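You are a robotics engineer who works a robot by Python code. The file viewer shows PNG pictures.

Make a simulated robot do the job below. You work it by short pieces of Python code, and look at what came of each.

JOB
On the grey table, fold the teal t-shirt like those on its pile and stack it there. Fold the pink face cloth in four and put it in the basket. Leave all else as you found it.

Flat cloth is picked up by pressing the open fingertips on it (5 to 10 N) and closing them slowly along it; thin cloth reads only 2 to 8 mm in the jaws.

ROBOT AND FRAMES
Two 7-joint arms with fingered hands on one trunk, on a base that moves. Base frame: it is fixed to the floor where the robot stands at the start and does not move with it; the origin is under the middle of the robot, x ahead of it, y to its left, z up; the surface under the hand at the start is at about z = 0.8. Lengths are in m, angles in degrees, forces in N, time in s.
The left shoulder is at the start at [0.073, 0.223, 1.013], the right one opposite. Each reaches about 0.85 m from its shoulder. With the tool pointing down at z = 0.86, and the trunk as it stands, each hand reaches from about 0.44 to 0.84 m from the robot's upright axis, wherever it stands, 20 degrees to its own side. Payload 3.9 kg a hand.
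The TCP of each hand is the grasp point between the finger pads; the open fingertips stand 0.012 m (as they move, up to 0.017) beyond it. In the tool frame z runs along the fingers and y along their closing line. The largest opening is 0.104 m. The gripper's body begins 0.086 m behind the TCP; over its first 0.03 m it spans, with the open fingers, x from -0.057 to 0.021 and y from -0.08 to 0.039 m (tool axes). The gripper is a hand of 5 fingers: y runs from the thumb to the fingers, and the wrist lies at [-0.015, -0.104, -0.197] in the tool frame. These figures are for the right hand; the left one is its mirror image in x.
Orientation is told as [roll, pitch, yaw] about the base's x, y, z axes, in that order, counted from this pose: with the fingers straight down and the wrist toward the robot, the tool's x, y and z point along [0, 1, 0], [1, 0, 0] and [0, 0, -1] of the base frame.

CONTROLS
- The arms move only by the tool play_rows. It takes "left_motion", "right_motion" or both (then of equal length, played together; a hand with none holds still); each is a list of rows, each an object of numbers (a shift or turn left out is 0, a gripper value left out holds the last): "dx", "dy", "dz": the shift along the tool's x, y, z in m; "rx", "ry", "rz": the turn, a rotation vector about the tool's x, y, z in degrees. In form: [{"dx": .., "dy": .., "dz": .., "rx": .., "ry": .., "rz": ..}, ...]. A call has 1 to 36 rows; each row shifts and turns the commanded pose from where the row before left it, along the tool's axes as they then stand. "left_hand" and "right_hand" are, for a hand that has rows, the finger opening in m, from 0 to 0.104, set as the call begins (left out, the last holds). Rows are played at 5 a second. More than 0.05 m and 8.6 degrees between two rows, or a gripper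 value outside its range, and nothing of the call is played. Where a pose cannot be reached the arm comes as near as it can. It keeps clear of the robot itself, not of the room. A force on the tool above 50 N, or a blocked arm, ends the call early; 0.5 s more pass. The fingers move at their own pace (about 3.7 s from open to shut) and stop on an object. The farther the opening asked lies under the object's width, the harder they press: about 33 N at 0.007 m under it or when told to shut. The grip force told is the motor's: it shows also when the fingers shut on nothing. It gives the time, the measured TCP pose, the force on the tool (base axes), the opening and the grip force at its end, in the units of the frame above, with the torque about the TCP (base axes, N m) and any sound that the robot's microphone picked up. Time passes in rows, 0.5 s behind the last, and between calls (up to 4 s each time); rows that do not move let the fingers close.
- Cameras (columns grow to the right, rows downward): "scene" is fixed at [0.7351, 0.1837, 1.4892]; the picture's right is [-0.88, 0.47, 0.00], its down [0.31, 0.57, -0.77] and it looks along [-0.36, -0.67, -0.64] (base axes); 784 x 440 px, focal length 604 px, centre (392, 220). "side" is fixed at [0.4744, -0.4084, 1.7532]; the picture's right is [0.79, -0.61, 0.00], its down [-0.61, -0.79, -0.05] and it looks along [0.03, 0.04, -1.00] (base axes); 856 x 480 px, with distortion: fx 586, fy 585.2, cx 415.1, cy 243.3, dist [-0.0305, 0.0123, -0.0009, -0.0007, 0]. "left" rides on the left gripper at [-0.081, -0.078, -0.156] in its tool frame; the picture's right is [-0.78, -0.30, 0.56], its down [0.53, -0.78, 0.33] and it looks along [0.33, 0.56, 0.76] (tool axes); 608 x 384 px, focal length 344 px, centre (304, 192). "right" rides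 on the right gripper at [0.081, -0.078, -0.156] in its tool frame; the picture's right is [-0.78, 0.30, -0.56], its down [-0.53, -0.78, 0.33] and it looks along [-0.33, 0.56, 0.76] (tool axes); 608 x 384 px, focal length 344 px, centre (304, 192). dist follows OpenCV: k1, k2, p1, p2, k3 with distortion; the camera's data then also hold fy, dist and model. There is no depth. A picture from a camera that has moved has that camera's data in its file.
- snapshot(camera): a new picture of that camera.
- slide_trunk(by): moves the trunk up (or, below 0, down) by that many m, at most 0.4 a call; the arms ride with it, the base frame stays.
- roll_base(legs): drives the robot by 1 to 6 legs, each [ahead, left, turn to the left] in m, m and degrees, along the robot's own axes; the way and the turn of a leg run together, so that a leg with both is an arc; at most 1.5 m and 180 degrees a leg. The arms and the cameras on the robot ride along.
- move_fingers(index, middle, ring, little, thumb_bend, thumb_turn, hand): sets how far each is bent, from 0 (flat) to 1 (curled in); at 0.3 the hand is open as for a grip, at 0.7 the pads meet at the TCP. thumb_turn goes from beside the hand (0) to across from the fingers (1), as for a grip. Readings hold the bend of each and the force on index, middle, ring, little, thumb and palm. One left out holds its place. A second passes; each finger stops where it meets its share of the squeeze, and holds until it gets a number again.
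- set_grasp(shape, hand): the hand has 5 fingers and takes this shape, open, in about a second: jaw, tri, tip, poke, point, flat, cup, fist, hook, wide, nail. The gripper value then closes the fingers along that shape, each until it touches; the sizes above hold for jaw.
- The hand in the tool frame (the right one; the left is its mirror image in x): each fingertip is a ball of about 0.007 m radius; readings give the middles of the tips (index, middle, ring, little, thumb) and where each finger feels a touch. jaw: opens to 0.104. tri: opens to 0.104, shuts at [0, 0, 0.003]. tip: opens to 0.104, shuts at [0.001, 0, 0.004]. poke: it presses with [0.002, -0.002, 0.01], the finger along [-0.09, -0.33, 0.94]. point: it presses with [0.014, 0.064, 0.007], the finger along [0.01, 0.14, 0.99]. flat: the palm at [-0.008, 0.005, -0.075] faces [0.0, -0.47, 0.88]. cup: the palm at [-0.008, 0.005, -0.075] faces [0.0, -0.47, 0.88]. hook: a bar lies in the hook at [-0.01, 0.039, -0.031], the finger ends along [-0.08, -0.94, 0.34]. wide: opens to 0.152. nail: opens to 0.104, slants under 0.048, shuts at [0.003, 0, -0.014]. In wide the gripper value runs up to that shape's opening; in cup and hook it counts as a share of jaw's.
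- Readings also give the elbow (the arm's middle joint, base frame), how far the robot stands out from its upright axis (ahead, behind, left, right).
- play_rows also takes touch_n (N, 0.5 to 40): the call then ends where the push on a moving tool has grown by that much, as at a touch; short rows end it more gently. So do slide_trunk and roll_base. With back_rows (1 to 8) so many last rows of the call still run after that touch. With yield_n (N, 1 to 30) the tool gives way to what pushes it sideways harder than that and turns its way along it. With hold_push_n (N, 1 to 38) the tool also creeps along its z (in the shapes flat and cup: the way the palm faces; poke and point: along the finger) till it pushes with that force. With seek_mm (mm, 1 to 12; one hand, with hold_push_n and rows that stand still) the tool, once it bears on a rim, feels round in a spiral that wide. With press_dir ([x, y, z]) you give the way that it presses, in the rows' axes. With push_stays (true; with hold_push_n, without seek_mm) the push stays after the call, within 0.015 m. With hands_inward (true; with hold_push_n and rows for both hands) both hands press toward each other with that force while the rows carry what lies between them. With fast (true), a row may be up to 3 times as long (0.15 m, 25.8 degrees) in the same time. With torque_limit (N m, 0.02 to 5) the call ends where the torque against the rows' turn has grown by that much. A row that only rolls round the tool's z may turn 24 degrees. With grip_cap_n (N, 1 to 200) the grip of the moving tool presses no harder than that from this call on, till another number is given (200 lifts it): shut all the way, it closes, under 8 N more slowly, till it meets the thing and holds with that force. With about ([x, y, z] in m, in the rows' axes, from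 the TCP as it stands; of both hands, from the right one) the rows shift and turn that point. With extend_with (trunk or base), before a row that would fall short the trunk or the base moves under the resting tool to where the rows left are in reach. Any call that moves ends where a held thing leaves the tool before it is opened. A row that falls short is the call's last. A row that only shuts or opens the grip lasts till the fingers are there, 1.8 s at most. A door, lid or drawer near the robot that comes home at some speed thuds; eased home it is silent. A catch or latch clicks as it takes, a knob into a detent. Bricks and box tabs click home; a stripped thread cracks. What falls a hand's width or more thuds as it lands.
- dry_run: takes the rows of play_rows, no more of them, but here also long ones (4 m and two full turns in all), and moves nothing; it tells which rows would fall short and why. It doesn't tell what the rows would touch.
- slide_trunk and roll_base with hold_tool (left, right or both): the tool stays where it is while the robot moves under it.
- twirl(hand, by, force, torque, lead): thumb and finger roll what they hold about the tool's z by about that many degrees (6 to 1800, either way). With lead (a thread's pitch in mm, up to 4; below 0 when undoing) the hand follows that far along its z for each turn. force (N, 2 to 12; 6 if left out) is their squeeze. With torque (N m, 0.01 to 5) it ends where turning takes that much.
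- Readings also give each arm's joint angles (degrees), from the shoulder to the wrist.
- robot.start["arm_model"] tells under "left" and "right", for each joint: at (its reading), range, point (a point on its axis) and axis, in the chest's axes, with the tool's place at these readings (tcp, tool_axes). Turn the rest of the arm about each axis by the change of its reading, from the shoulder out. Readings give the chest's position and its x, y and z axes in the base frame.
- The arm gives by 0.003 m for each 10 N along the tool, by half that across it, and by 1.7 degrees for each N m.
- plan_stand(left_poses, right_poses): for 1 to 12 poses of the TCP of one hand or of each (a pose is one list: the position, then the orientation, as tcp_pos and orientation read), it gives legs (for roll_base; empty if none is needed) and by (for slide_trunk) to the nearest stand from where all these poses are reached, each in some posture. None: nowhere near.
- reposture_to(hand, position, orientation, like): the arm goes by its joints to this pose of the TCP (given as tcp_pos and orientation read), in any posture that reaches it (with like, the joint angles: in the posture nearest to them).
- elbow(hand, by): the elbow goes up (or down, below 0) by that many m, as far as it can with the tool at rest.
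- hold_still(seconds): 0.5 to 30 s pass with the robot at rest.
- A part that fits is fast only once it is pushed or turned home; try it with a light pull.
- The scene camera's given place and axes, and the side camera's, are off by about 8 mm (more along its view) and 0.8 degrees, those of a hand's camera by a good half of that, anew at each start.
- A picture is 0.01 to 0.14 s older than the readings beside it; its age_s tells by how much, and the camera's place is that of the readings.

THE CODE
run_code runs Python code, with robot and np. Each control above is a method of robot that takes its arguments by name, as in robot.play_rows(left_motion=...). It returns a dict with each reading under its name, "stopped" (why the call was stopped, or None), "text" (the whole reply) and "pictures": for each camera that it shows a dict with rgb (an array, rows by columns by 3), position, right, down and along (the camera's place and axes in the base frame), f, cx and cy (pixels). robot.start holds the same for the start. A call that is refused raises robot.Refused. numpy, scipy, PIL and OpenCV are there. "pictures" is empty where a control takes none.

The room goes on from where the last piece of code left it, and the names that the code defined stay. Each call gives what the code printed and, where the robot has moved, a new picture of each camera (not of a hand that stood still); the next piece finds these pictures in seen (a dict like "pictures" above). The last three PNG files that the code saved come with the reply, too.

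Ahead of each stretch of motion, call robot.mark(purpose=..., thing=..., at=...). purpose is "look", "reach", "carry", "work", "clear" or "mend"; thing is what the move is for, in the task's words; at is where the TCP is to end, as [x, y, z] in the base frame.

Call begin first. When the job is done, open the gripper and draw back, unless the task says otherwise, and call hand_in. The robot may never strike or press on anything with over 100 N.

Request:
begin()

```text
The code runs in /workdir/runs/start0.
time_s: 0.0
left_tcp_pos: [0.4364, -0.0149, 0.9707]
left_orientation: [0.0, 0.1, 0.0]
left_ft_force: [0.0, 0.0, 0.0]
left_torque: [0.0, 0.0, 0.0]
left_finger_gap: 0.1037
left_grasp_force: 0.1
left_shape: jaw
left_bend: [0.3, 0.3, 0.3, 0.3, 0.3, 0.97]
left_finger forces: [0.0, 0.1, 0.0, 0.0, 0.1, 0.0]
left_fingertips: [[-0.0057, 0.0582, 0.0026], [0.0111, 0.0591, 0.0049], [0.028, 0.0607, 0.0001], [0.043, 0.057, -0.0192], [0.0012, -0.0595, 0.0025]]
left_joint angles: [128.8, 17.7, -85.0, 114.7, 81.3, -95.7, 96.1]
left_elbow: [0.357, 0.304, 1.155]
right_tcp_pos: [0.3791, -0.4938, 1.0308]
right_orientation: [0.0, 0.3, 0.0]
right_ft_force: [0.0, 0.0, 0.0]
right_torque: [0.0, 0.0, 0.0]
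right_finger_gap: 0.1037
right_grasp_force: 0.0
right_shape: jaw
right_bend: [0.3, 0.3, 0.3, 0.3, 0.3, 0.97]
right_finger forces: [0.0, 0.0, 0.1, 0.0, 0.1, 0.1]
right_fingertips: [[0.0058, 0.0576, 0.0026], [-0.0106, 0.0587, 0.0036], [-0.0278, 0.0593, -0.0001], [-0.0434, 0.0563, -0.0193], [0.0003, -0.0586, 0.0026]]
right_joint angles: [50.9, 123.4, -21.8, 106.3, 119.6, -64.5, 2.4]
right_elbow: [-0.021, -0.501, 1.161]
trunk travel left (down, up): [-0.142, 0.249]
robot x, y, heading: [0.0012, -0.001, 0.1]
stands out: [0.51, 0.44, 0.36, 0.58]
chest position: [0.0345, -0.002, 1.0208]
chest axes: [[0.9755, 0.0004, -0.22], [0.0, 1.0, 0.0019], [0.22, -0.0019, 0.9755]]
at 0 s; pictures: scene, right, left, side
```

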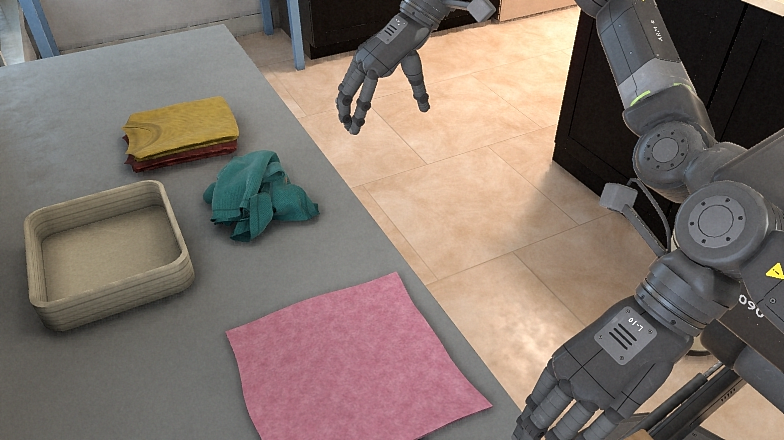

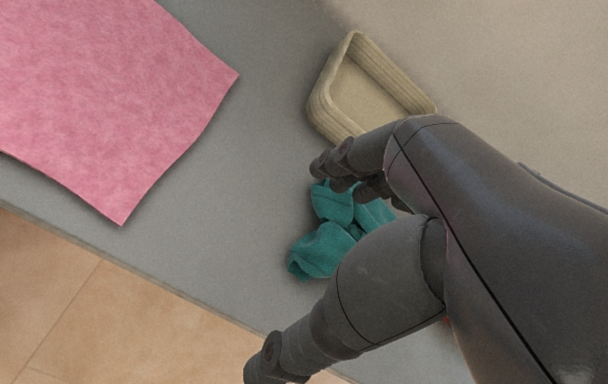

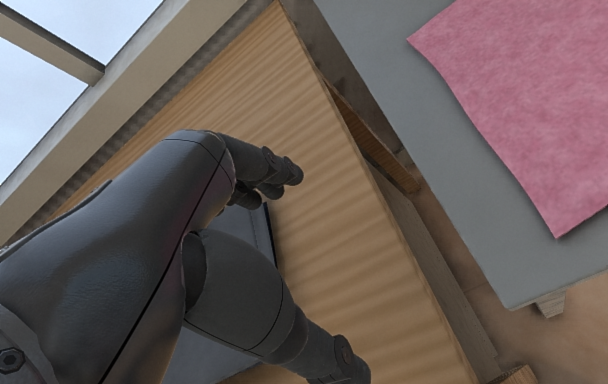

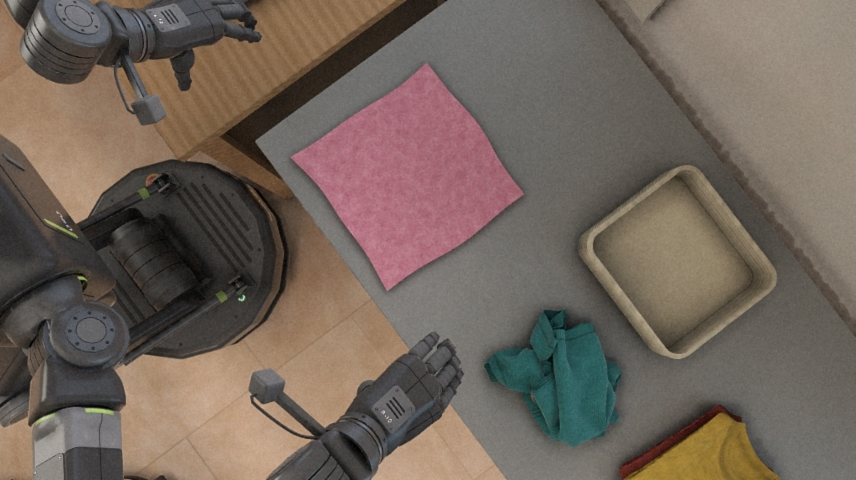

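```python
import numpy as np, cv2, json
from PIL import Image
S=robot.start
print(S.keys())
for k,p in S['pictures'].items():
    print(k,{a:(b if a!='rgb' else b.shape) for a,b in p.items()})
print(S['arm_model'])
def crop(p,box,sc,name):
    im=Image.fromarray(p['rgb']).crop(box)
    im=im.resize((im.width*sc,im.height*sc),Image.LANCZOS); im.save(name)
P=S['pictures']
crop(P['scene'],(100,80,340,260),5,'a.png')
crop(P['side'],(460,290,800,480),4,'b.png')
print([m for m in dir(robot) if not m.startswith('_')])
```

```text
dict_keys(['stopped', 'text', 'time_s', 'left_tcp_pos', 'left_orientation', 'left_ft_force', 'left_torque', 'left_finger_gap', 'left_grasp_force', 'left_shape', 'left_bend', 'left_finger forces', 'left_fingertips', 'left_joint angles', 'left_elbow', 'right_tcp_pos', 'right_orientation', 'right_ft_force', 'right_torque', 'right_finger_gap', 'right_grasp_force', 'right_shape', 'right_bend', 'right_finger forces', 'right_fingertips', 'right_joint angles', 'right_elbow', 'trunk travel left (down, up)', 'robot x, y, heading', 'stands out', 'chest position', 'chest axes', 'pictures', 'arm_model'])
scene {'position': array([0.7351, 0.1837, 1.4892]), 'right': array([-0.8803,  0.4744,  0.    ]), 'down': array([ 0.3053,  0.5666, -0.7653]), 'along': array([-0.3631, -0.6737, -0.6436]), 'f': 604.4, 'cx': 392.0, 'cy': 220.0, 'age_s': 0.119, 'rgb': (440, 784, 3)}
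right {'position': array([ 0.3019, -0.4132,  1.1862]), 'right': array([ 0.2988, -0.7764,  0.5549]), 'down': array([-0.7785, -0.5346, -0.3289]), 'along': array([ 0.552 , -0.3337, -0.7642]), 'f': 344.1, 'cx': 304.0, 'cy': 192.0, 'age_s': 0.12, 'rgb': (384, 608, 3)}
left {'position': array([ 0.3592, -0.0971,  1.1278]), 'right': array([-0.2966, -0.7759, -0.5568]), 'down': array([-0.7774,  0.5348, -0.331 ]), 'along': array([ 0.5547,  0.3347, -0.7618]), 'f': 344.1, 'cx': 304.0, 'cy': 192.0, 'age_s': 0.125, 'rgb': (384, 608, 3)}
side {'position': array([ 0.4744, -0.4084,  1.7532]), 'right': array([ 0.7943, -0.6076,  0.    ]), 'down': array([-0.6067, -0.7932, -0.0529]), 'along': array([ 0.0321,  0.042 , -0.9986]), 'f': 586.0, 'cx': 415.1, 'cy': 243.3, 'fy': 585.2, 'dist': array([-0.0305,  0.0123, -0.0009, -0.0007,  0.    ]), 'model': 'radial', 'age_s': 0.111, 'rgb': (480, 856, 3)}
{'left': {'at': [128.85, 17.73, -85.04, 114.69, 81.29, -95.68, 96.12], 'range': [[-66.0, 170.0], [-23.0, 147.0], [-147.0, 147.0], [2.0, 144.0], [-164.0, 164.0], [-115.0, 115.0], [-172.0, 172.0]], 'point': [[0.039, 0.1555, 0.0002], [0.039, 0.225, 0.0], [0.1119, 0.255, 0.0588], [0.2855, 0.3061, 0.201], [0.2865, 0.208, 0.2127], [0.2567, 0.0045, 0.2099], [0.2987, 0.0044, 0.1743]], 'axis': [[-0.0004, -1.0, 0.0019], [-0.628, 0.0017, 0.7782], [-0.7414, -0.3054, -0.5975], [0.6461, -0.084, -0.7586], [0.1448, 0.9894, 0.0137], [-0.643, 0.1046, -0.7587], [-0.7627, 0.0027, 0.6468]], 'slides': [False, False, False, False, False, False, False], 'tcp': [0.402, -0.0111, 0.0405], 'tool_axes': [[0.0007, 1.0, -0.0033], [0.9755, 0.0, 0.2199], [0.2199, -0.0034, -0.9755]]}, 'right': {'at': [50.87, 123.4, -21.82, 106.28, 119.63, -64.54, 2.38], 'range': [[-66.0, 170.0], [-23.0, 147.0], [-147.0, 147.0], [2.0, 144.0], [-164.0, 164.0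], [-115.0, 115.0], [-172.0, 172.0]], 'point': [[0.0389, -0.1516, 0.0007], [0.0388, -0.2211, 0.0009], [-0.0032, -0.303, 0.0351], [-0.0848, -0.4984, 0.1256], [0.0, -0.5119, 0.1746], [0.1877, -0.504, 0.2582], [0.2295, -0.5042, 0.2225]], 'axis': [[-0.0004, -1.0, 0.0019], [-0.6304, -0.0012, -0.7763], [-0.4277, -0.834, 0.3486], [-0.3672, 0.5126, 0.7761], [0.9128, 0.0381, 0.4067], [0.026, -0.999, 0.0352], [0.7605, -0.003, -0.6493]], 'slides': [False, False, False, False, False, False, False], 'tcp': [0.3324, -0.4898, 0.0882], 'tool_axes': [[0.001, 1.0, -0.0035], [0.9763, -0.0002, 0.2166], [0.2166, -0.0037, -0.9763]]}}
['Refused', 'start']
at 0 s; pictures: a.png, b.png
```

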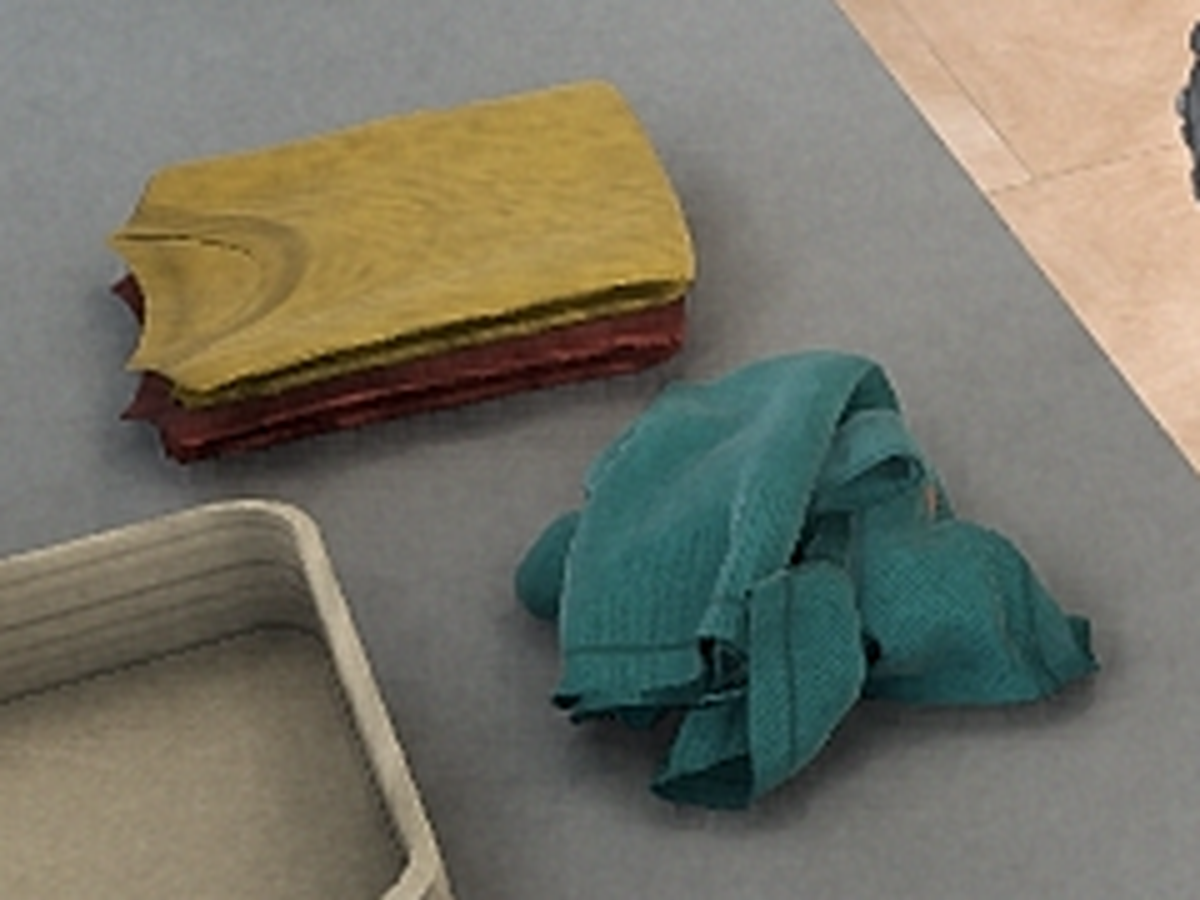

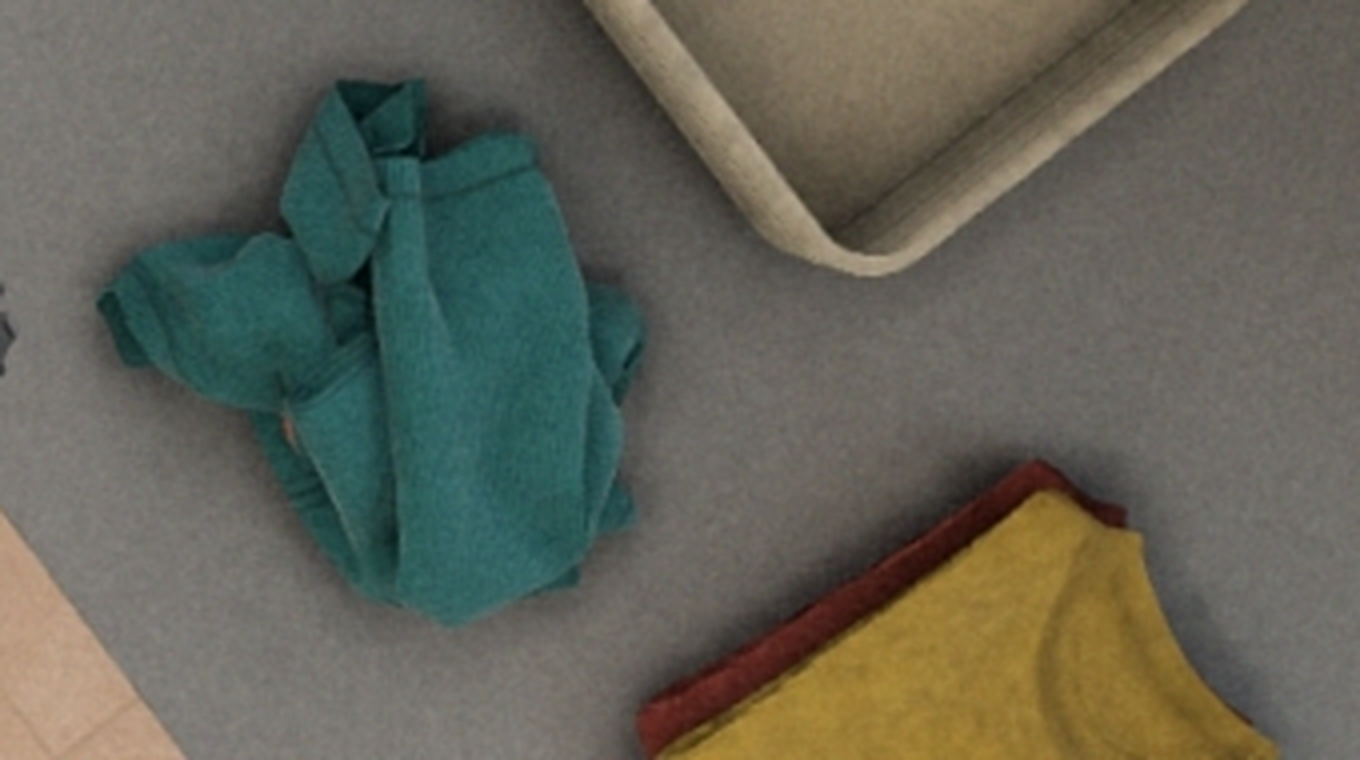

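```python
def ray(p,u,v):
    if 'dist' in p:
        K=np.array([[p['f'],0,p['cx']],[0,p.get('fy',p['f']),p['cy']],[0,0,1.]])
        x,y=cv2.undistortPoints(np.array([[[u,v]]],float),K,np.array(p['dist'],float))[0,0]
    else:
        x=(u-p['cx'])/p['f']; y=(v-p['cy'])/p['f']
    d=x*np.array(p['right'])+y*np.array(p['down'])+np.array(p['along'])
    return np.array(p['position'],float),d/np.linalg.norm(d)
def onz(p,u,v,z):
    o,d=ray(p,u,v); return o+d*(z-o[2])/d[2]
def tri(*obs):
    A=np.zeros((3,3));b=np.zeros(3);R=[]
    for p,u,v in obs:
        o,d=ray(p,u,v);M=np.eye(3)-np.outer(d,d);A+=M;b+=M@o;R.append((o,M))
    X=np.linalg.solve(A,b)
    return X,[round(float(np.linalg.norm(M@(X-o))),4) for o,M in R]
def proj(p,X):
    X=np.atleast_2d(np.array(X,float))-np.array(p['position'])
    x=X@np.array(p['right']);y=X@np.array(p['down']);z=X@np.array(p['along'])
    x=x/z;y=y/z
    if 'dist' in p:
        k1,k2,p1,p2,k3=p['dist'];r2=x*x+y*y;c=1+k1*r2+k2*r2*r2+k3*r2**3
        x,y=x*c+2*p1*x*y+p2*(r2+2*x*x),y*c+p1*(r2+2*y*y)+2*p2*x*y
    return np.stack([p['f']*x+p['cx'],p.get('fy',p['f'])*y+p['cy']],-1)
np.set_printoptions(precision=4,suppress=True,linewidth=160)
sc,sd,rc,lc=P['scene'],P['side'],P['right'],P['left']
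print('pink near-right',tri((sc,397,272),(sd,387,290)),tri((sc,397,272),(sd,387,290),(rc,121,226)))
print('pink far-right',tri((sc,226,331),(sd,524,194)),tri((sc,226,331),(sd,524,194),(rc,239,75)))
print('pink near-left',tri((sc,493,406),(sd,292,157)),tri((sc,493,406),(sd,292,157),(lc,557,238)))
print('pink far-left',tri((sd,427,63),(lc,406,39)))
print('sleeve tip',tri((sc,319,213),(sd,484.5,365.5)))
print('yellow corner',tri((sc,136,159),(sd,721,413)))
print('red corner',tri((sc,135,171),(sd,720,405)))
def ortho(p,z,x0,x1,y0,y1,res=0.001,grid=0.05,name=None):
    # image: up = +x, left = +y
    xs=np.arange(x1,x0,-res);ys=np.arange(y1,y0,-res)
    Y,X=np.meshgrid(ys,xs)
    uv=proj(p,np.stack([X.ravel(),Y.ravel(),np.full(X.size,z)],-1)).astype(np.float32)
    im=cv2.remap(p['rgb'],uv[:,0].reshape(X.shape),uv[:,1].reshape(X.shape),cv2.INTER_CUBIC)
    im=np.ascontiguousarray(im)
    if grid:
        ov=im.copy()
        for gx in np.arange(np.ceil(x0/grid)*grid,x1,grid):
            r=int(round((x1-gx)/res));cv2.line(ov,(0,r),(im.shape[1],r),(255,255,255),1)
        for gy in np.arange(np.ceil(y0/grid)*grid,y1,grid):
            c=int(round((y1-gy)/res));cv2.line(ov,(c,0),(c,im.shape[0]),(255,255,255),1)
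        im=cv2.addWeighted(im,0.8,ov,0.2,0)
        for gx in np.arange(np.ceil(x0/grid)*grid,x1,grid):
            r=int(round((x1-gx)/res));cv2.putText(im,'%.2f'%gx,(2,r-2),0,0.4,(255,255,0),1)
        for gy in np.arange(np.ceil(y0/grid)*grid,y1,grid):
            c=int(round((y1-gy)/res));cv2.putText(im,'%.2f'%gy,(c+2,12),0,0.4,(255,255,0),1)
    if name: Image.fromarray(im).save(name)
    return im
```

```text
pink near-right (array([ 0.4189, -0.3987,  0.8265]), [0.0057, 0.0057]) (array([ 0.4143, -0.4027,  0.8173]), [0.0046, 0.0094, 0.0056])
pink far-right (array([ 0.6847, -0.4106,  0.8265]), [0.0053, 0.0053]) (array([ 0.6836, -0.4151,  0.8142]), [0.0053, 0.0092, 0.0058])
pink near-left (array([ 0.4264, -0.1362,  0.8248]), [0.0063, 0.0063]) (array([ 0.4228, -0.1375,  0.8195]), [0.0048, 0.0088, 0.0047])
pink far-left (array([ 0.699 , -0.1482,  0.8057]), [0.005, 0.005])
sleeve tip (array([ 0.469 , -0.5859,  0.8291]), [0.0052, 0.0052])
yellow corner (array([ 0.7138, -0.8598,  0.8562]), [0.0025, 0.0025])
red corner (array([ 0.7241, -0.8598,  0.8331]), [0.0048, 0.0048])
at 0 s; pictures: none, as the robot has not moved
```

```python
ortho(sd,0.812,0.2,1.15,-1.15,0.15,res=0.001,name='a.png')
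ortho(sc,0.812,0.2,1.15,-1.5,0.15,res=0.00125,name='b.png')
crop(sd,(600,380,800,480),6,'c.png')
```

```text
at 0 s; pictures: a.png, b.png, c.png
```

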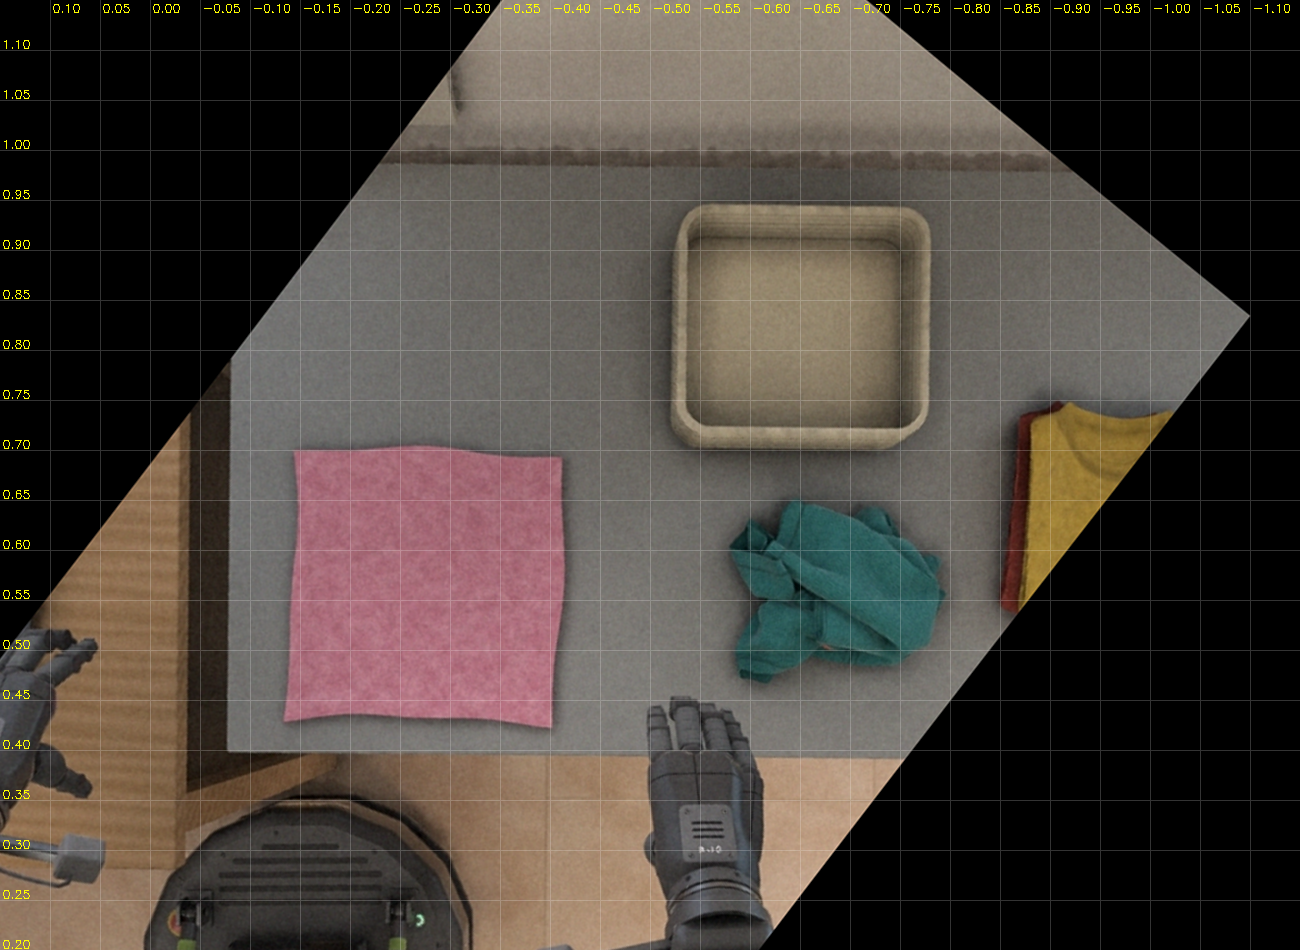

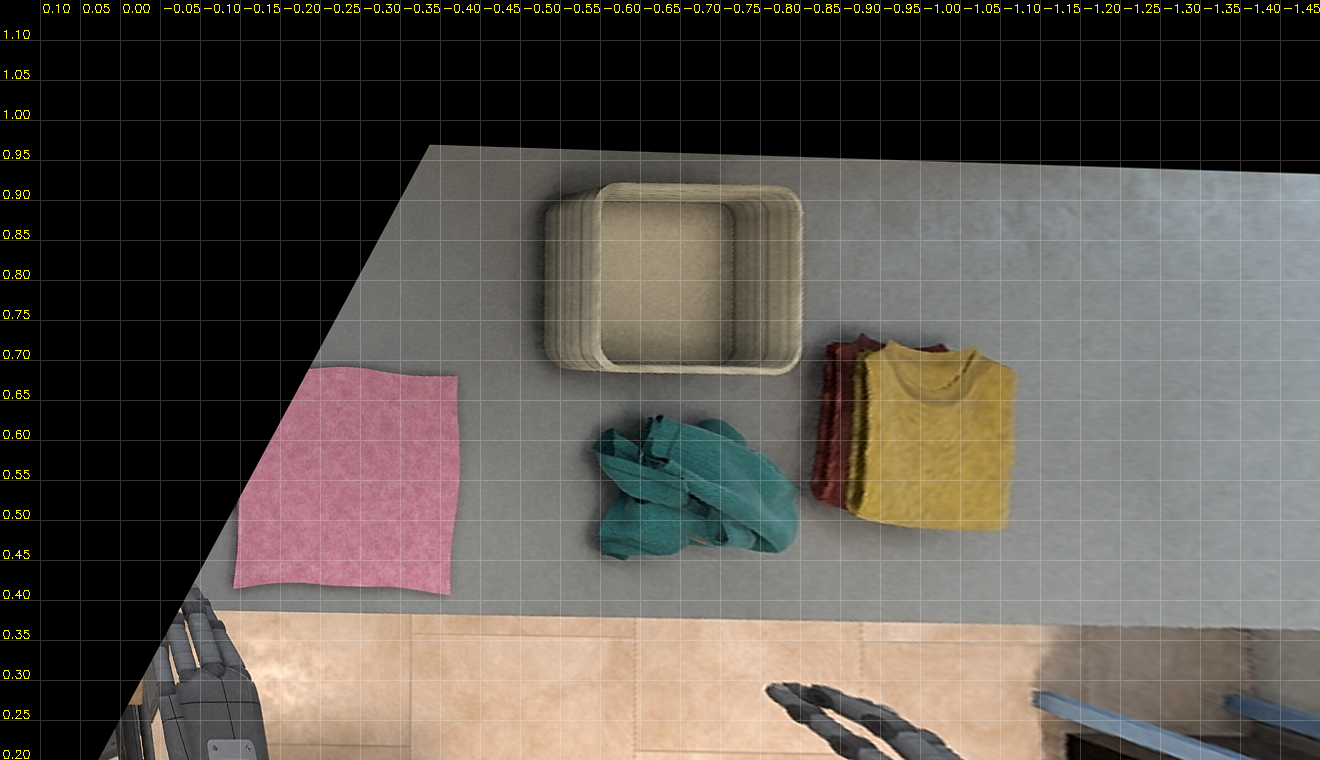

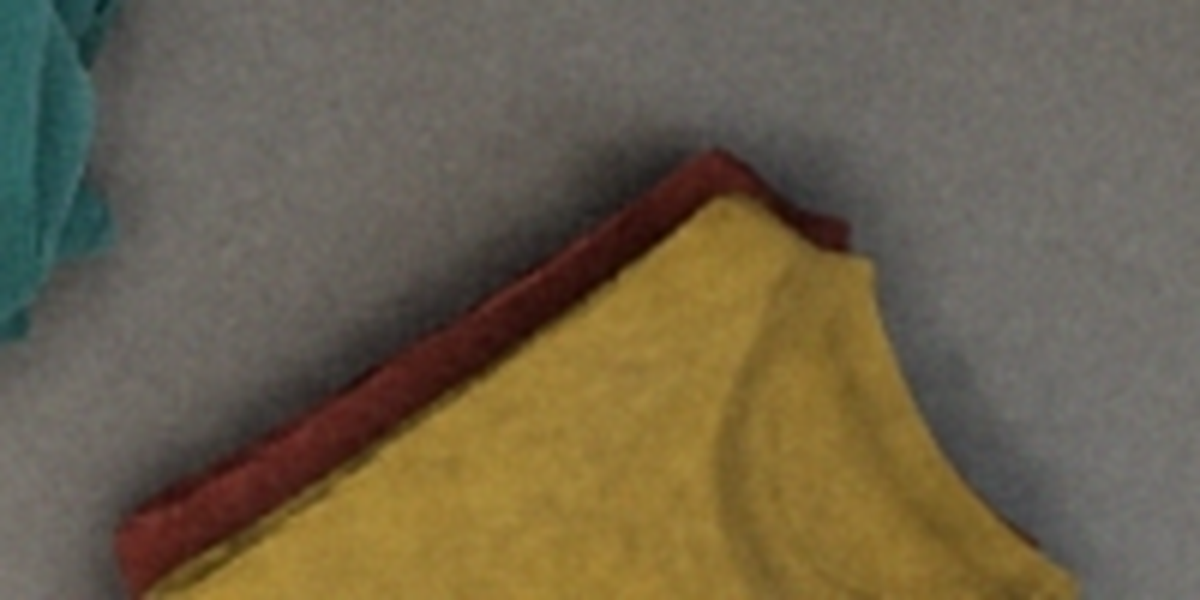

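```python
for n,(u,v,z) in dict(tab_corner=(226,25,0.812),tab_end=(0,67,0.812),blue1=(300,69,0),blue2=(268,34,0),cab_corner=(553,165,0),cab2=(312,60,0),cab3=(497,22,0),cab4=(660,250,0),cabtop=(745,0,0.9),cabtop2=(784,15,0.9)).items():
    print(n,onz(sc,u,v,z))
crop(sc,(0,0,392,220),3,'a.png')
crop(sc,(392,0,784,300),3,'b.png')
ortho(sc,0.0,-1.2,1.2,-3.0,0.2,res=0.003,grid=0.2,name='c.png')
```

```text
tab_corner [ 0.3598 -1.5009  0.812 ]
tab_end [ 0.9316 -1.5095  0.812 ]
blue1 [-0.2701 -2.7376  0.    ]
blue2 [-0.2737 -3.2663 -0.    ]
cab_corner [-0.8875 -1.3702  0.    ]
cab2 [-0.3705 -2.8098  0.    ]
cab3 [-1.5999 -2.761   0.    ]
cab4 [-0.878  -0.7672  0.    ]
cabtop [-0.8602 -0.7894  0.9   ]
cabtop2 [-0.8569 -0.6727  0.9   ]
at 0 s; pictures: a.png, b.png, c.png
```

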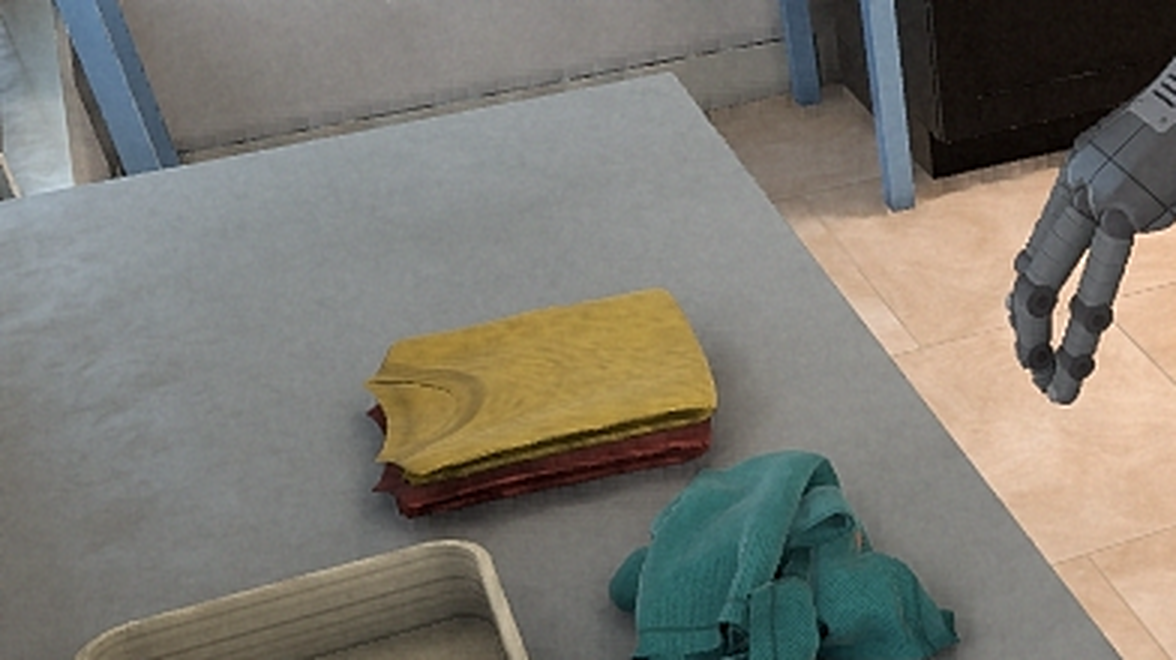

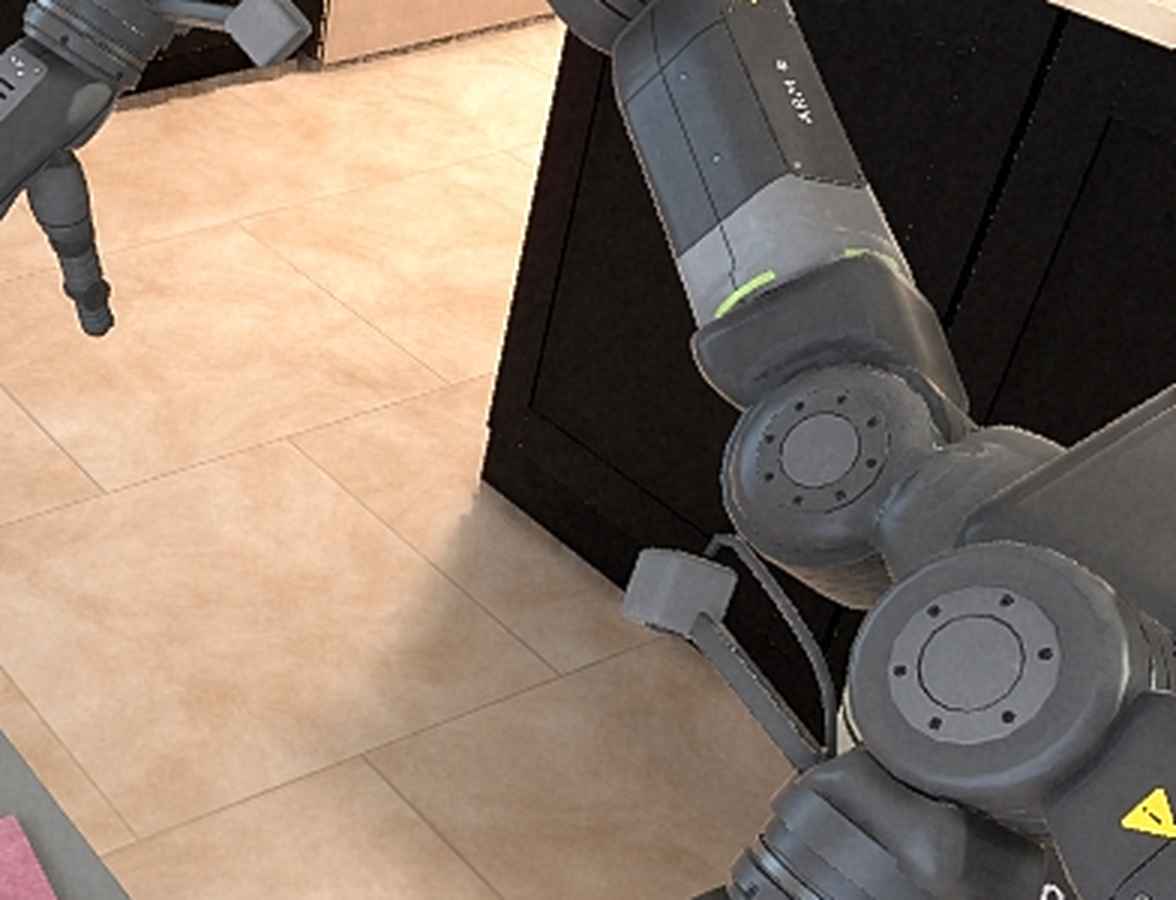

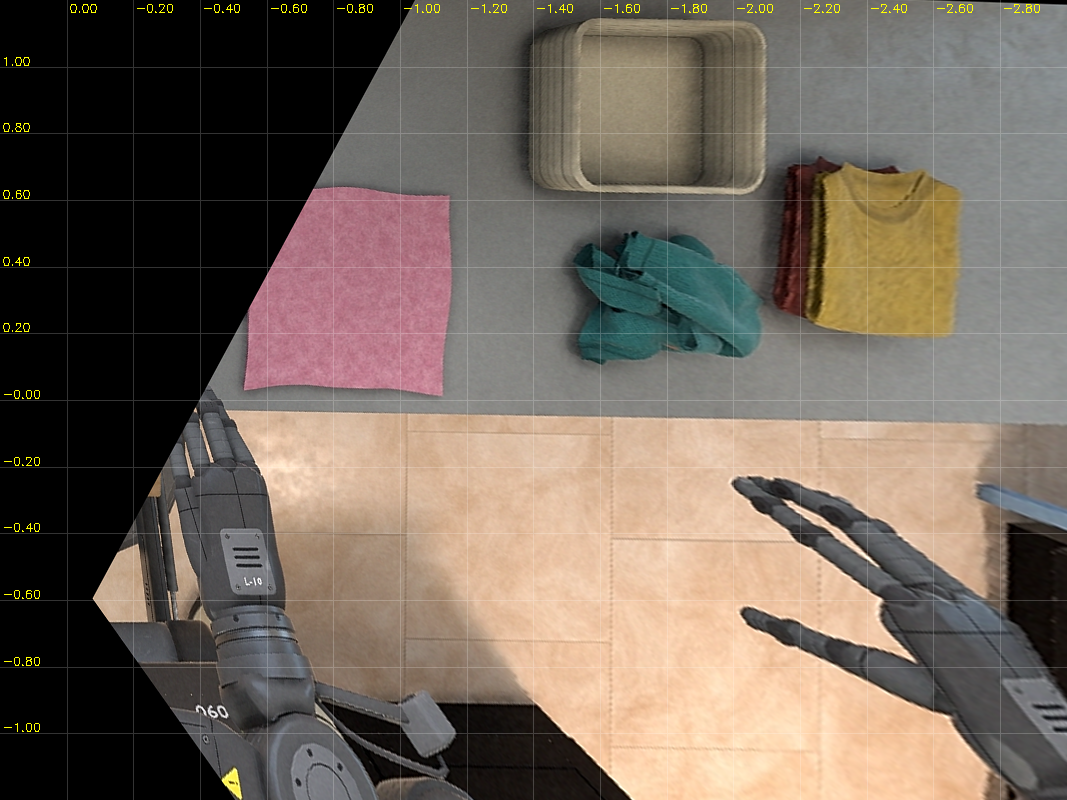

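```python
from scipy.spatial.transform import Rotation as Rot, Slerp
from scipy.optimize import least_squares
R0=np.array([[0,1,0],[1,0,0],[0,0,-1.]]).T
def Rof(o): return Rot.from_euler('xyz',o,degrees=True).as_matrix()@R0
def oof(R): return Rot.from_matrix(R@R0.T).as_euler('xyz',degrees=True)
last=dict(S)
def upd(r,show=True):
    global last
    last.update({k:v for k,v in r.items() if k!='pictures'})
    if show: brief(r)
    return r
def brief(r):
    print('t',r.get('time_s'),'stopped:',r.get('stopped'))
    for h in ('left','right'):
        if h+'_tcp_pos' in r:
            print(' ',h,r[h+'_tcp_pos'],r[h+'_orientation'],'F',r.get(h+'_ft_force'),'gap',r.get(h+'_finger_gap'),'grip',r.get(h+'_grasp_force'),'ff',r.get(h+'_finger forces'),'q',r.get(h+'_joint angles'))
def pose(h): return np.array(last[h+'_tcp_pos'],float),Rof(last[h+'_orientation'])
def rows_from(h,poses,start=None):
    p,R=start if start is not None else pose(h); rows=[]
    for q,Q in poses:
        d=R.T@(np.array(q)-p); w=Rot.from_matrix(R.T@Q).as_rotvec(degrees=True)
        rows.append(dict(dx=float(d[0]),dy=float(d[1]),dz=float(d[2]),rx=float(w[0]),ry=float(w[1]),rz=float(w[2])))
        p,R=np.array(q,float),Q
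    return rows
from scipy.interpolate import PchipInterpolator
def path(wps,step=0.04,astep=7.5,n=None,ease=True):
    """wps: dict hand -> list of (pos, ori) with equal counts; returns dict hand -> list of (pos,R), smooth and synchronous"""
    K={}
    for h,w in wps.items():
        p,R=pose(h)
        K[h]=([p]+[np.array(a,float) for a,b in w],[R]+[(b if np.shape(b)==(3,3) else Rof(b)) for a,b in w])
    m=len(next(iter(K.values()))[0]); T=[0]
    for i in range(1,m):
        c=1e-3
        for h,(ps,Rs) in K.items():
            c=max(c,np.linalg.norm(ps[i]-ps[i-1])/step,np.degrees(Rot.from_matrix(Rs[i-1].T@Rs[i]).magnitude())/astep)
        T.append(T[-1]+c)
    T=np.array(T); N=n or max(1,int(np.ceil(T[-1])))
    while True:
        s=np.arange(1,N+1)/N
        if ease and N>3: s=0.6*s+0.4*(0.5-0.5*np.cos(np.pi*s))
        t=np.clip(s*T[-1],0,T[-1]); out={}; ok=True
        for h,(ps,Rs) in K.items():
            pp=PchipInterpolator(T,np.array(ps))(t) if m>2 else ps[0]+np.outer(t/T[-1],ps[1]-ps[0])
            RR=Slerp(T,Rot.from_matrix(np.array(Rs)))(t).as_matrix()
            out[h]=list(zip(pp,RR))
            for r in rows_from(h,out[h]):
                if np.linalg.norm([r['dx'],r['dy'],r['dz']])>0.049 or np.linalg.norm([r['rx'],r['ry'],r['rz']])>8.5: ok=False
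        if ok: return out
        N+=1
def mk(wps,**k):
    o=path(wps,**k); return {h+'_motion':rows_from(h,v) for h,v in o.items()}
def dry(wps,**k):
    m=mk(wps,**k); print('rows',len(next(iter(m.values()))))
    r=robot.dry_run(**m); print(r['text']); return r
def go(wps,step=0.04,astep=7.5,n=None,ease=True,pad=0,show=True,**kw):
    m=mk(wps,step=step,astep=astep,n=n,ease=ease)
    for k in m: m[k]+= [dict(dx=0.)]*pad
    N=len(next(iter(m.values())))
    parts=int(np.ceil(N/36)); sz=int(np.ceil(N/parts))
    for i in range(0,N,sz):
        r=robot.play_rows(**{k:v[i:i+sz] for k,v in m.items()},**kw); upd(r,False)
        if r['stopped']: break
    if show: brief(r)
    return r
AM=S['arm_model']
def fk(h,q):
    a=AM[h]; R=np.eye(3); t=np.zeros(3); pts=[]
    for i in range(7):
        ax=np.array(a['axis'][i]); ax=ax/np.linalg.norm(ax); p=np.array(a['point'][i])
        pts.append(R@p+t)
        Ri=Rot.from_rotvec(ax*np.radians(q[i]-a['at'][i])).as_matrix()
        t=R@(p-Ri@p)+t; R=R@Ri
    return R@np.array(a['tcp'])+t,R@np.array(a['tool_axes']).T,pts
def chest(): return np.array(last['chest position']),np.array(last['chest axes']).T
def ik(h,p,o,q0=None,ch=None):
    cp,cR=ch or chest(); pt=cR.T@(np.array(p)-cp); Rt=cR.T@(o if np.shape(o)==(3,3) else Rof(o))
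    rg=np.array(AM[h]['range']); q0=np.array(q0 if q0 is not None else last[h+'_joint angles'],float)
    def f(q):
        a,B,_=fk(h,q); return np.r_[(a-pt)*100,Rot.from_matrix(B.T@Rt).as_rotvec()*20,(q-q0)*0.0008]
    s=least_squares(f,np.clip(q0,rg[:,0]+3,rg[:,1]-3),bounds=(rg[:,0]+2,rg[:,1]-2),max_nfev=80)
    return s.x,np.linalg.norm(s.fun[:6]),cR@fk(h,s.x)[2][3]+cp
cp,cR=chest()
for h in ('left','right'):
    a,B,pts=fk(h,last[h+'_joint angles']); print(cR@a+cp,oof(cR@B))
dry({'left':[((0.48,0.18,1.0),(0,0,0))],'right':[((0.48,-0.18,1.0),(0,0,0))]})
for h,s in (('left',1),('right',-1)):
  for x in (0.45,0.6,0.75):
    for yaw in (-90,-45,0,45,90):
        q,e,el=ik(h,(x,0.1*s,0.825),(0,0,-yaw*s)); print(h,x,'inward yaw',yaw,q.round(0),round(e,2),el)
```

```text
[ 0.4353 -0.0132  0.9716] [-0.071   0.0503 -0.0563]
[ 0.3783 -0.4918  1.0331] [-0.1267  0.1225 -0.0079]
rows 9
every row is in reach
left fingertips at the last pose, as now bent (base frame): [[0.537, 0.175, 0.998], [0.538, 0.192, 0.997], [0.539, 0.209, 1.001], [0.536, 0.224, 1.02], [0.42, 0.181, 0.999]]
right fingertips at the last pose, as now bent (base frame): [[0.537, -0.173, 0.999], [0.538, -0.19, 0.998], [0.538, -0.207, 1.002], [0.536, -0.222, 1.021], [0.42, -0.179, 0.999]]
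left 0.45 inward yaw -90 [ 131.    9. -121.  102.  109.  -98.  170.] 0.0 [0.3645 0.2567 1.1588]
left 0.45 inward yaw -45 [ 116.   23. -102.  121.   74. -107.  139.] 0.0 [0.374  0.3341 1.0798]
left 0.45 inward yaw 0 [ 114.   39. -100.  132.   58.  -85.   96.] 0.0 [0.334  0.4152 1.0621]
left 0.45 inward yaw 45 [109.  52. -96. 127.  72. -56.  37.] 0.0 [0.287  0.4703 1.0361]
left 0.45 inward yaw 90 [ 88.  48. -70. 110. 102. -70. -31.] 0.0 [0.3017 0.4521 0.9601]
left 0.6 inward yaw -90 [ 111.    5. -103.   62.   82. -113.  142.] 0.0 [0.3978 0.2315 1.0555]
left 0.6 inward yaw -45 [ 113.   18. -103.   88.   66.  -96.  114.] 0.0 [0.3854 0.307  1.0656]
left 0.6 inward yaw 0 [ 112.   32. -100.  100.   61.  -71.   75.] 0.0 [0.3564 0.3823 1.0548]
left 0.6 inward yaw 45 [101.  39. -87.  92.  83. -56.  10.] 0.0 [0.3394 0.4141 1.0083]
left 0.6 inward yaw 90 [ 92.  29. -69.  69. 105. -79. -53.] 0.0 [0.3645 0.3659 0.967 ]
left 0.75 inward yaw -90 [104. -15. -92.   7.  57. -94. 109.] 4.62 [0.3829 0.1163 1.0174]
left 0.75 inward yaw -45 [ 106.   -5. -102.   27.   66.  -80.   80.] 0.0 [0.3971 0.1772 1.0299]
left 0.75 inward yaw 0 [106.  14. -96.  52.  71. -60.  45.] 0.0 [0.3944 0.2845 1.031 ]
left 0.75 inward yaw 45 [ 99.  12. -73.  33.  91. -62. -28.] 0.0 [0.397  0.2702 0.998 ]
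left 0.75 inward yaw 90 [103.   2. -86.   7. 123. -79. -86.] 4.1 [0.4006 0.2142 1.0171]
right 0.45 inward yaw -90 [ -64.  145.   81.  118.   92. -105.  169.] 7.39 [ 0.3455 -0.3948  1.0743]
right 0.45 inward yaw -45 [ -64.  145.   80.  127.   71. -100.  134.] 3.96 [ 0.3456 -0.3949  1.0739]
right 0.45 inward yaw 0 [-50. 145.  63. 132.  61. -72. 103.] 0.0 [ 0.3242 -0.3964  1.1329]
right 0.45 inward yaw 45 [-31. 145.  36. 127.  74. -22.  53.] 0.0 [ 0.2738 -0.4025  1.2   ]
right 0.45 inward yaw 90 [ 76.  43. -54. 110.  96. -80. -29.] 0.0 [ 0.302  -0.4349  0.9119]
right 0.6 inward yaw -90 [-64. 145.  78. 100.  81. -93. 150.] 11.08 [ 0.3457 -0.395   1.0732]
right 0.6 inward yaw -45 [-64. 145.  76. 105.  64. -83. 115.] 6.49 [ 0.3458 -0.3951  1.0725]
right 0.6 inward yaw 0 [-64. 145.  74. 103.  62. -65.  77.] 1.3 [ 0.3458 -0.3952  1.0719]
right 0.6 inward yaw 45 [-56. 145.  61.  92. 102. -37.   9.] 0.0 [ 0.3361 -0.3967  1.1033]
right 0.6 inward yaw 90 [ 87.  26. -57.  69.  96. -85. -52.] 0.0 [ 0.3645 -0.3539  0.9398]
right 0.75 inward yaw -90 [-64. 145.  74.  86.  74. -75. 138.] 17.35 [ 0.3458 -0.3953  1.0718]
right 0.75 inward yaw -45 [-64. 145.  71.  88.  62. -61. 105.] 12.54 [ 0.3459 -0.3955  1.0708]
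right 0.75 inward yaw 0 [-64. 145.  68.  84.  66. -41.  64.] 8.34 [ 0.3459 -0.3958  1.0699]
right 0.75 inward yaw 45 [-64. 145.  66.  76. 110. -28. -10.] 7.76 [ 0.3459 -0.396   1.0692]
right 0.75 inward yaw 90 [-64. 145.  66.  69. 143. -42. -75.] 11.34 [ 0.3459 -0.396   1.0691]
at 0 s; pictures: scene, side
```

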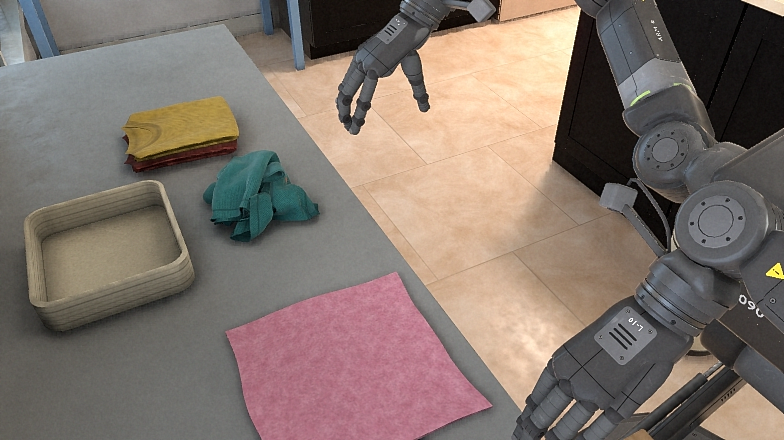

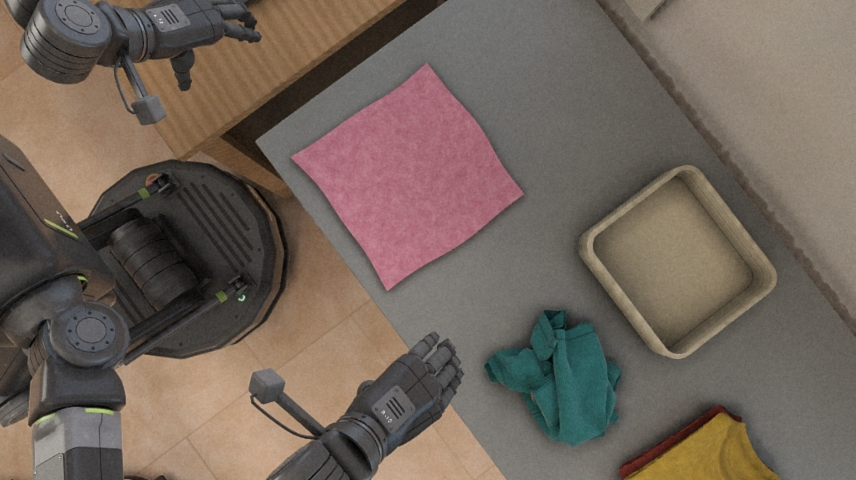

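```python
robot.mark(purpose="reach",thing="teal t-shirt",at=[0.41,-0.70,0.97])
r=upd(robot.roll_base(legs=[[-0.03,-0.68,0]]))
print(r['robot x, y, heading'],r['chest position'],r['stands out'])
```

```text
t 4.3 stopped: None
  left [0.4084, -0.7012, 0.9708] [0.0, 0.1, 0.3] F [0.3, -0.8, -0.1] gap 0.1037 grip 0.0 ff [0.1, 0.1, 0.0, 0.0, 0.1, 0.1] q [128.8, 17.9, -85.0, 114.7, 81.3, -95.7, 96.0]
  right [0.353, -1.1807, 1.0315] [0.0, 0.3, 0.3] F [0.2, 0.1, -0.1] gap 0.1037 grip 0.1 ff [0.0, 0.0, 0.0, 0.0, 0.0, 0.1] q [50.9, 123.4, -21.8, 106.3, 119.7, -64.6, 2.4]
[-0.0301, -0.6915, 0.2] [0.0064, -0.691, 1.0207] [0.51, 0.44, 0.36, 0.57]
at 4 s; pictures: scene, right, left, side
```

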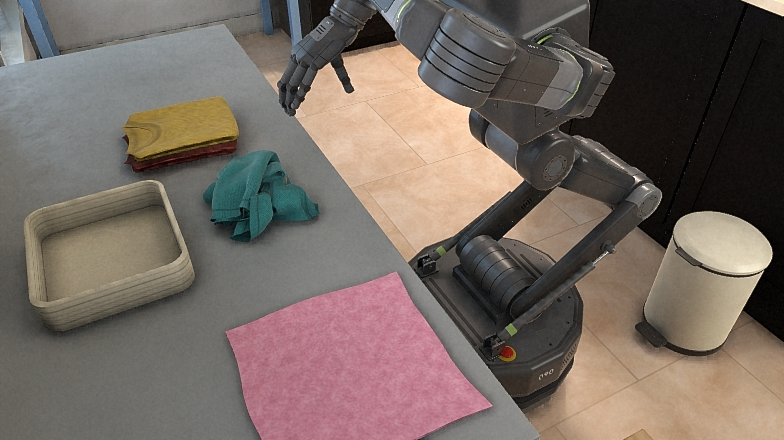

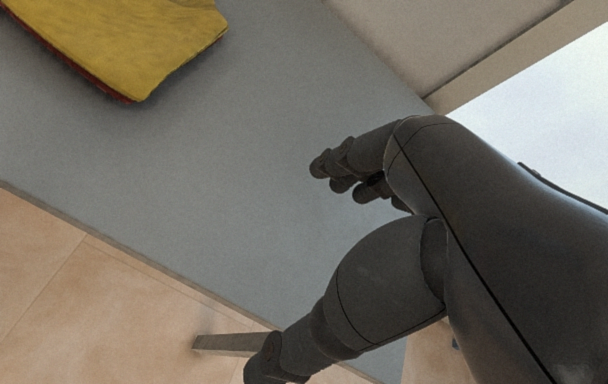

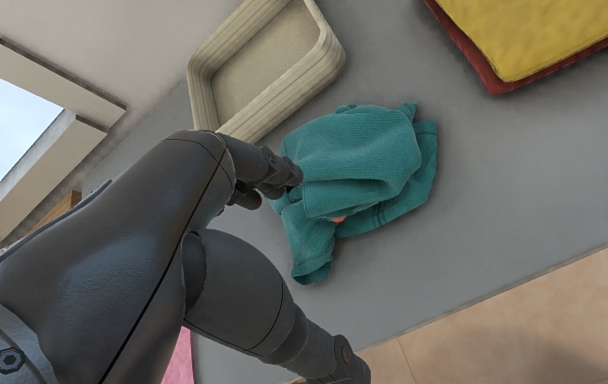

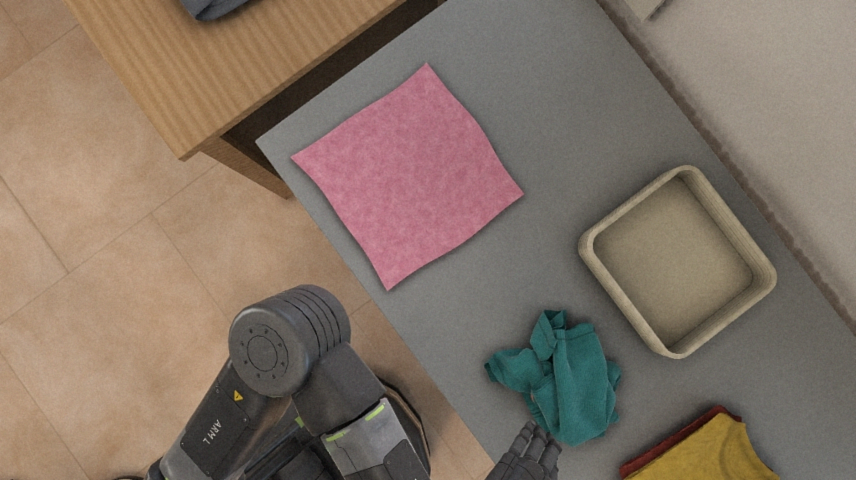

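```python
print('bin',onz(sc,640,335,0),onz(sc,690,356,0))
def snap(cam,n=4):
    ps=[robot.snapshot(camera=cam) for i in range(n)]
    p=dict(ps[-1]['pictures'][cam]); p['rgb']=np.mean([q['pictures'][cam]['rgb'].astype(float) for q in ps],0).round().astype(np.uint8); return p
def enh(p,box,sc_,name,gain=1.5,gamma=0.8):
    im=Image.fromarray(p['rgb']).crop(box); im=im.resize((int(im.width*sc_),int(im.height*sc_)),Image.BICUBIC)
    a=np.asarray(im).astype(float); b=cv2.GaussianBlur(a,(0,0),sc_*1.6); a=a+0.9*(a-b)
    a=255*np.clip(a*gain/255,0,1)**gamma
    Image.fromarray(a.astype(np.uint8)).save(name)
L1=snap('left');R1=snap('right');SD1=snap('side');SC1=snap('scene')
enh(L1,(255,85,455,295),5,'a.png')
enh(SD1,(470,300,635,455),7,'b.png')
enh(SC1,(195,140,330,250),8,'c.png')
print(robot.snapshot(camera='left')['text'])
```

```text
bin [-0.522  -0.5168  0.    ] [-0.5946 -0.3864 -0.    ]
taken
at 4 s; pictures: a.png, b.png, c.png
```

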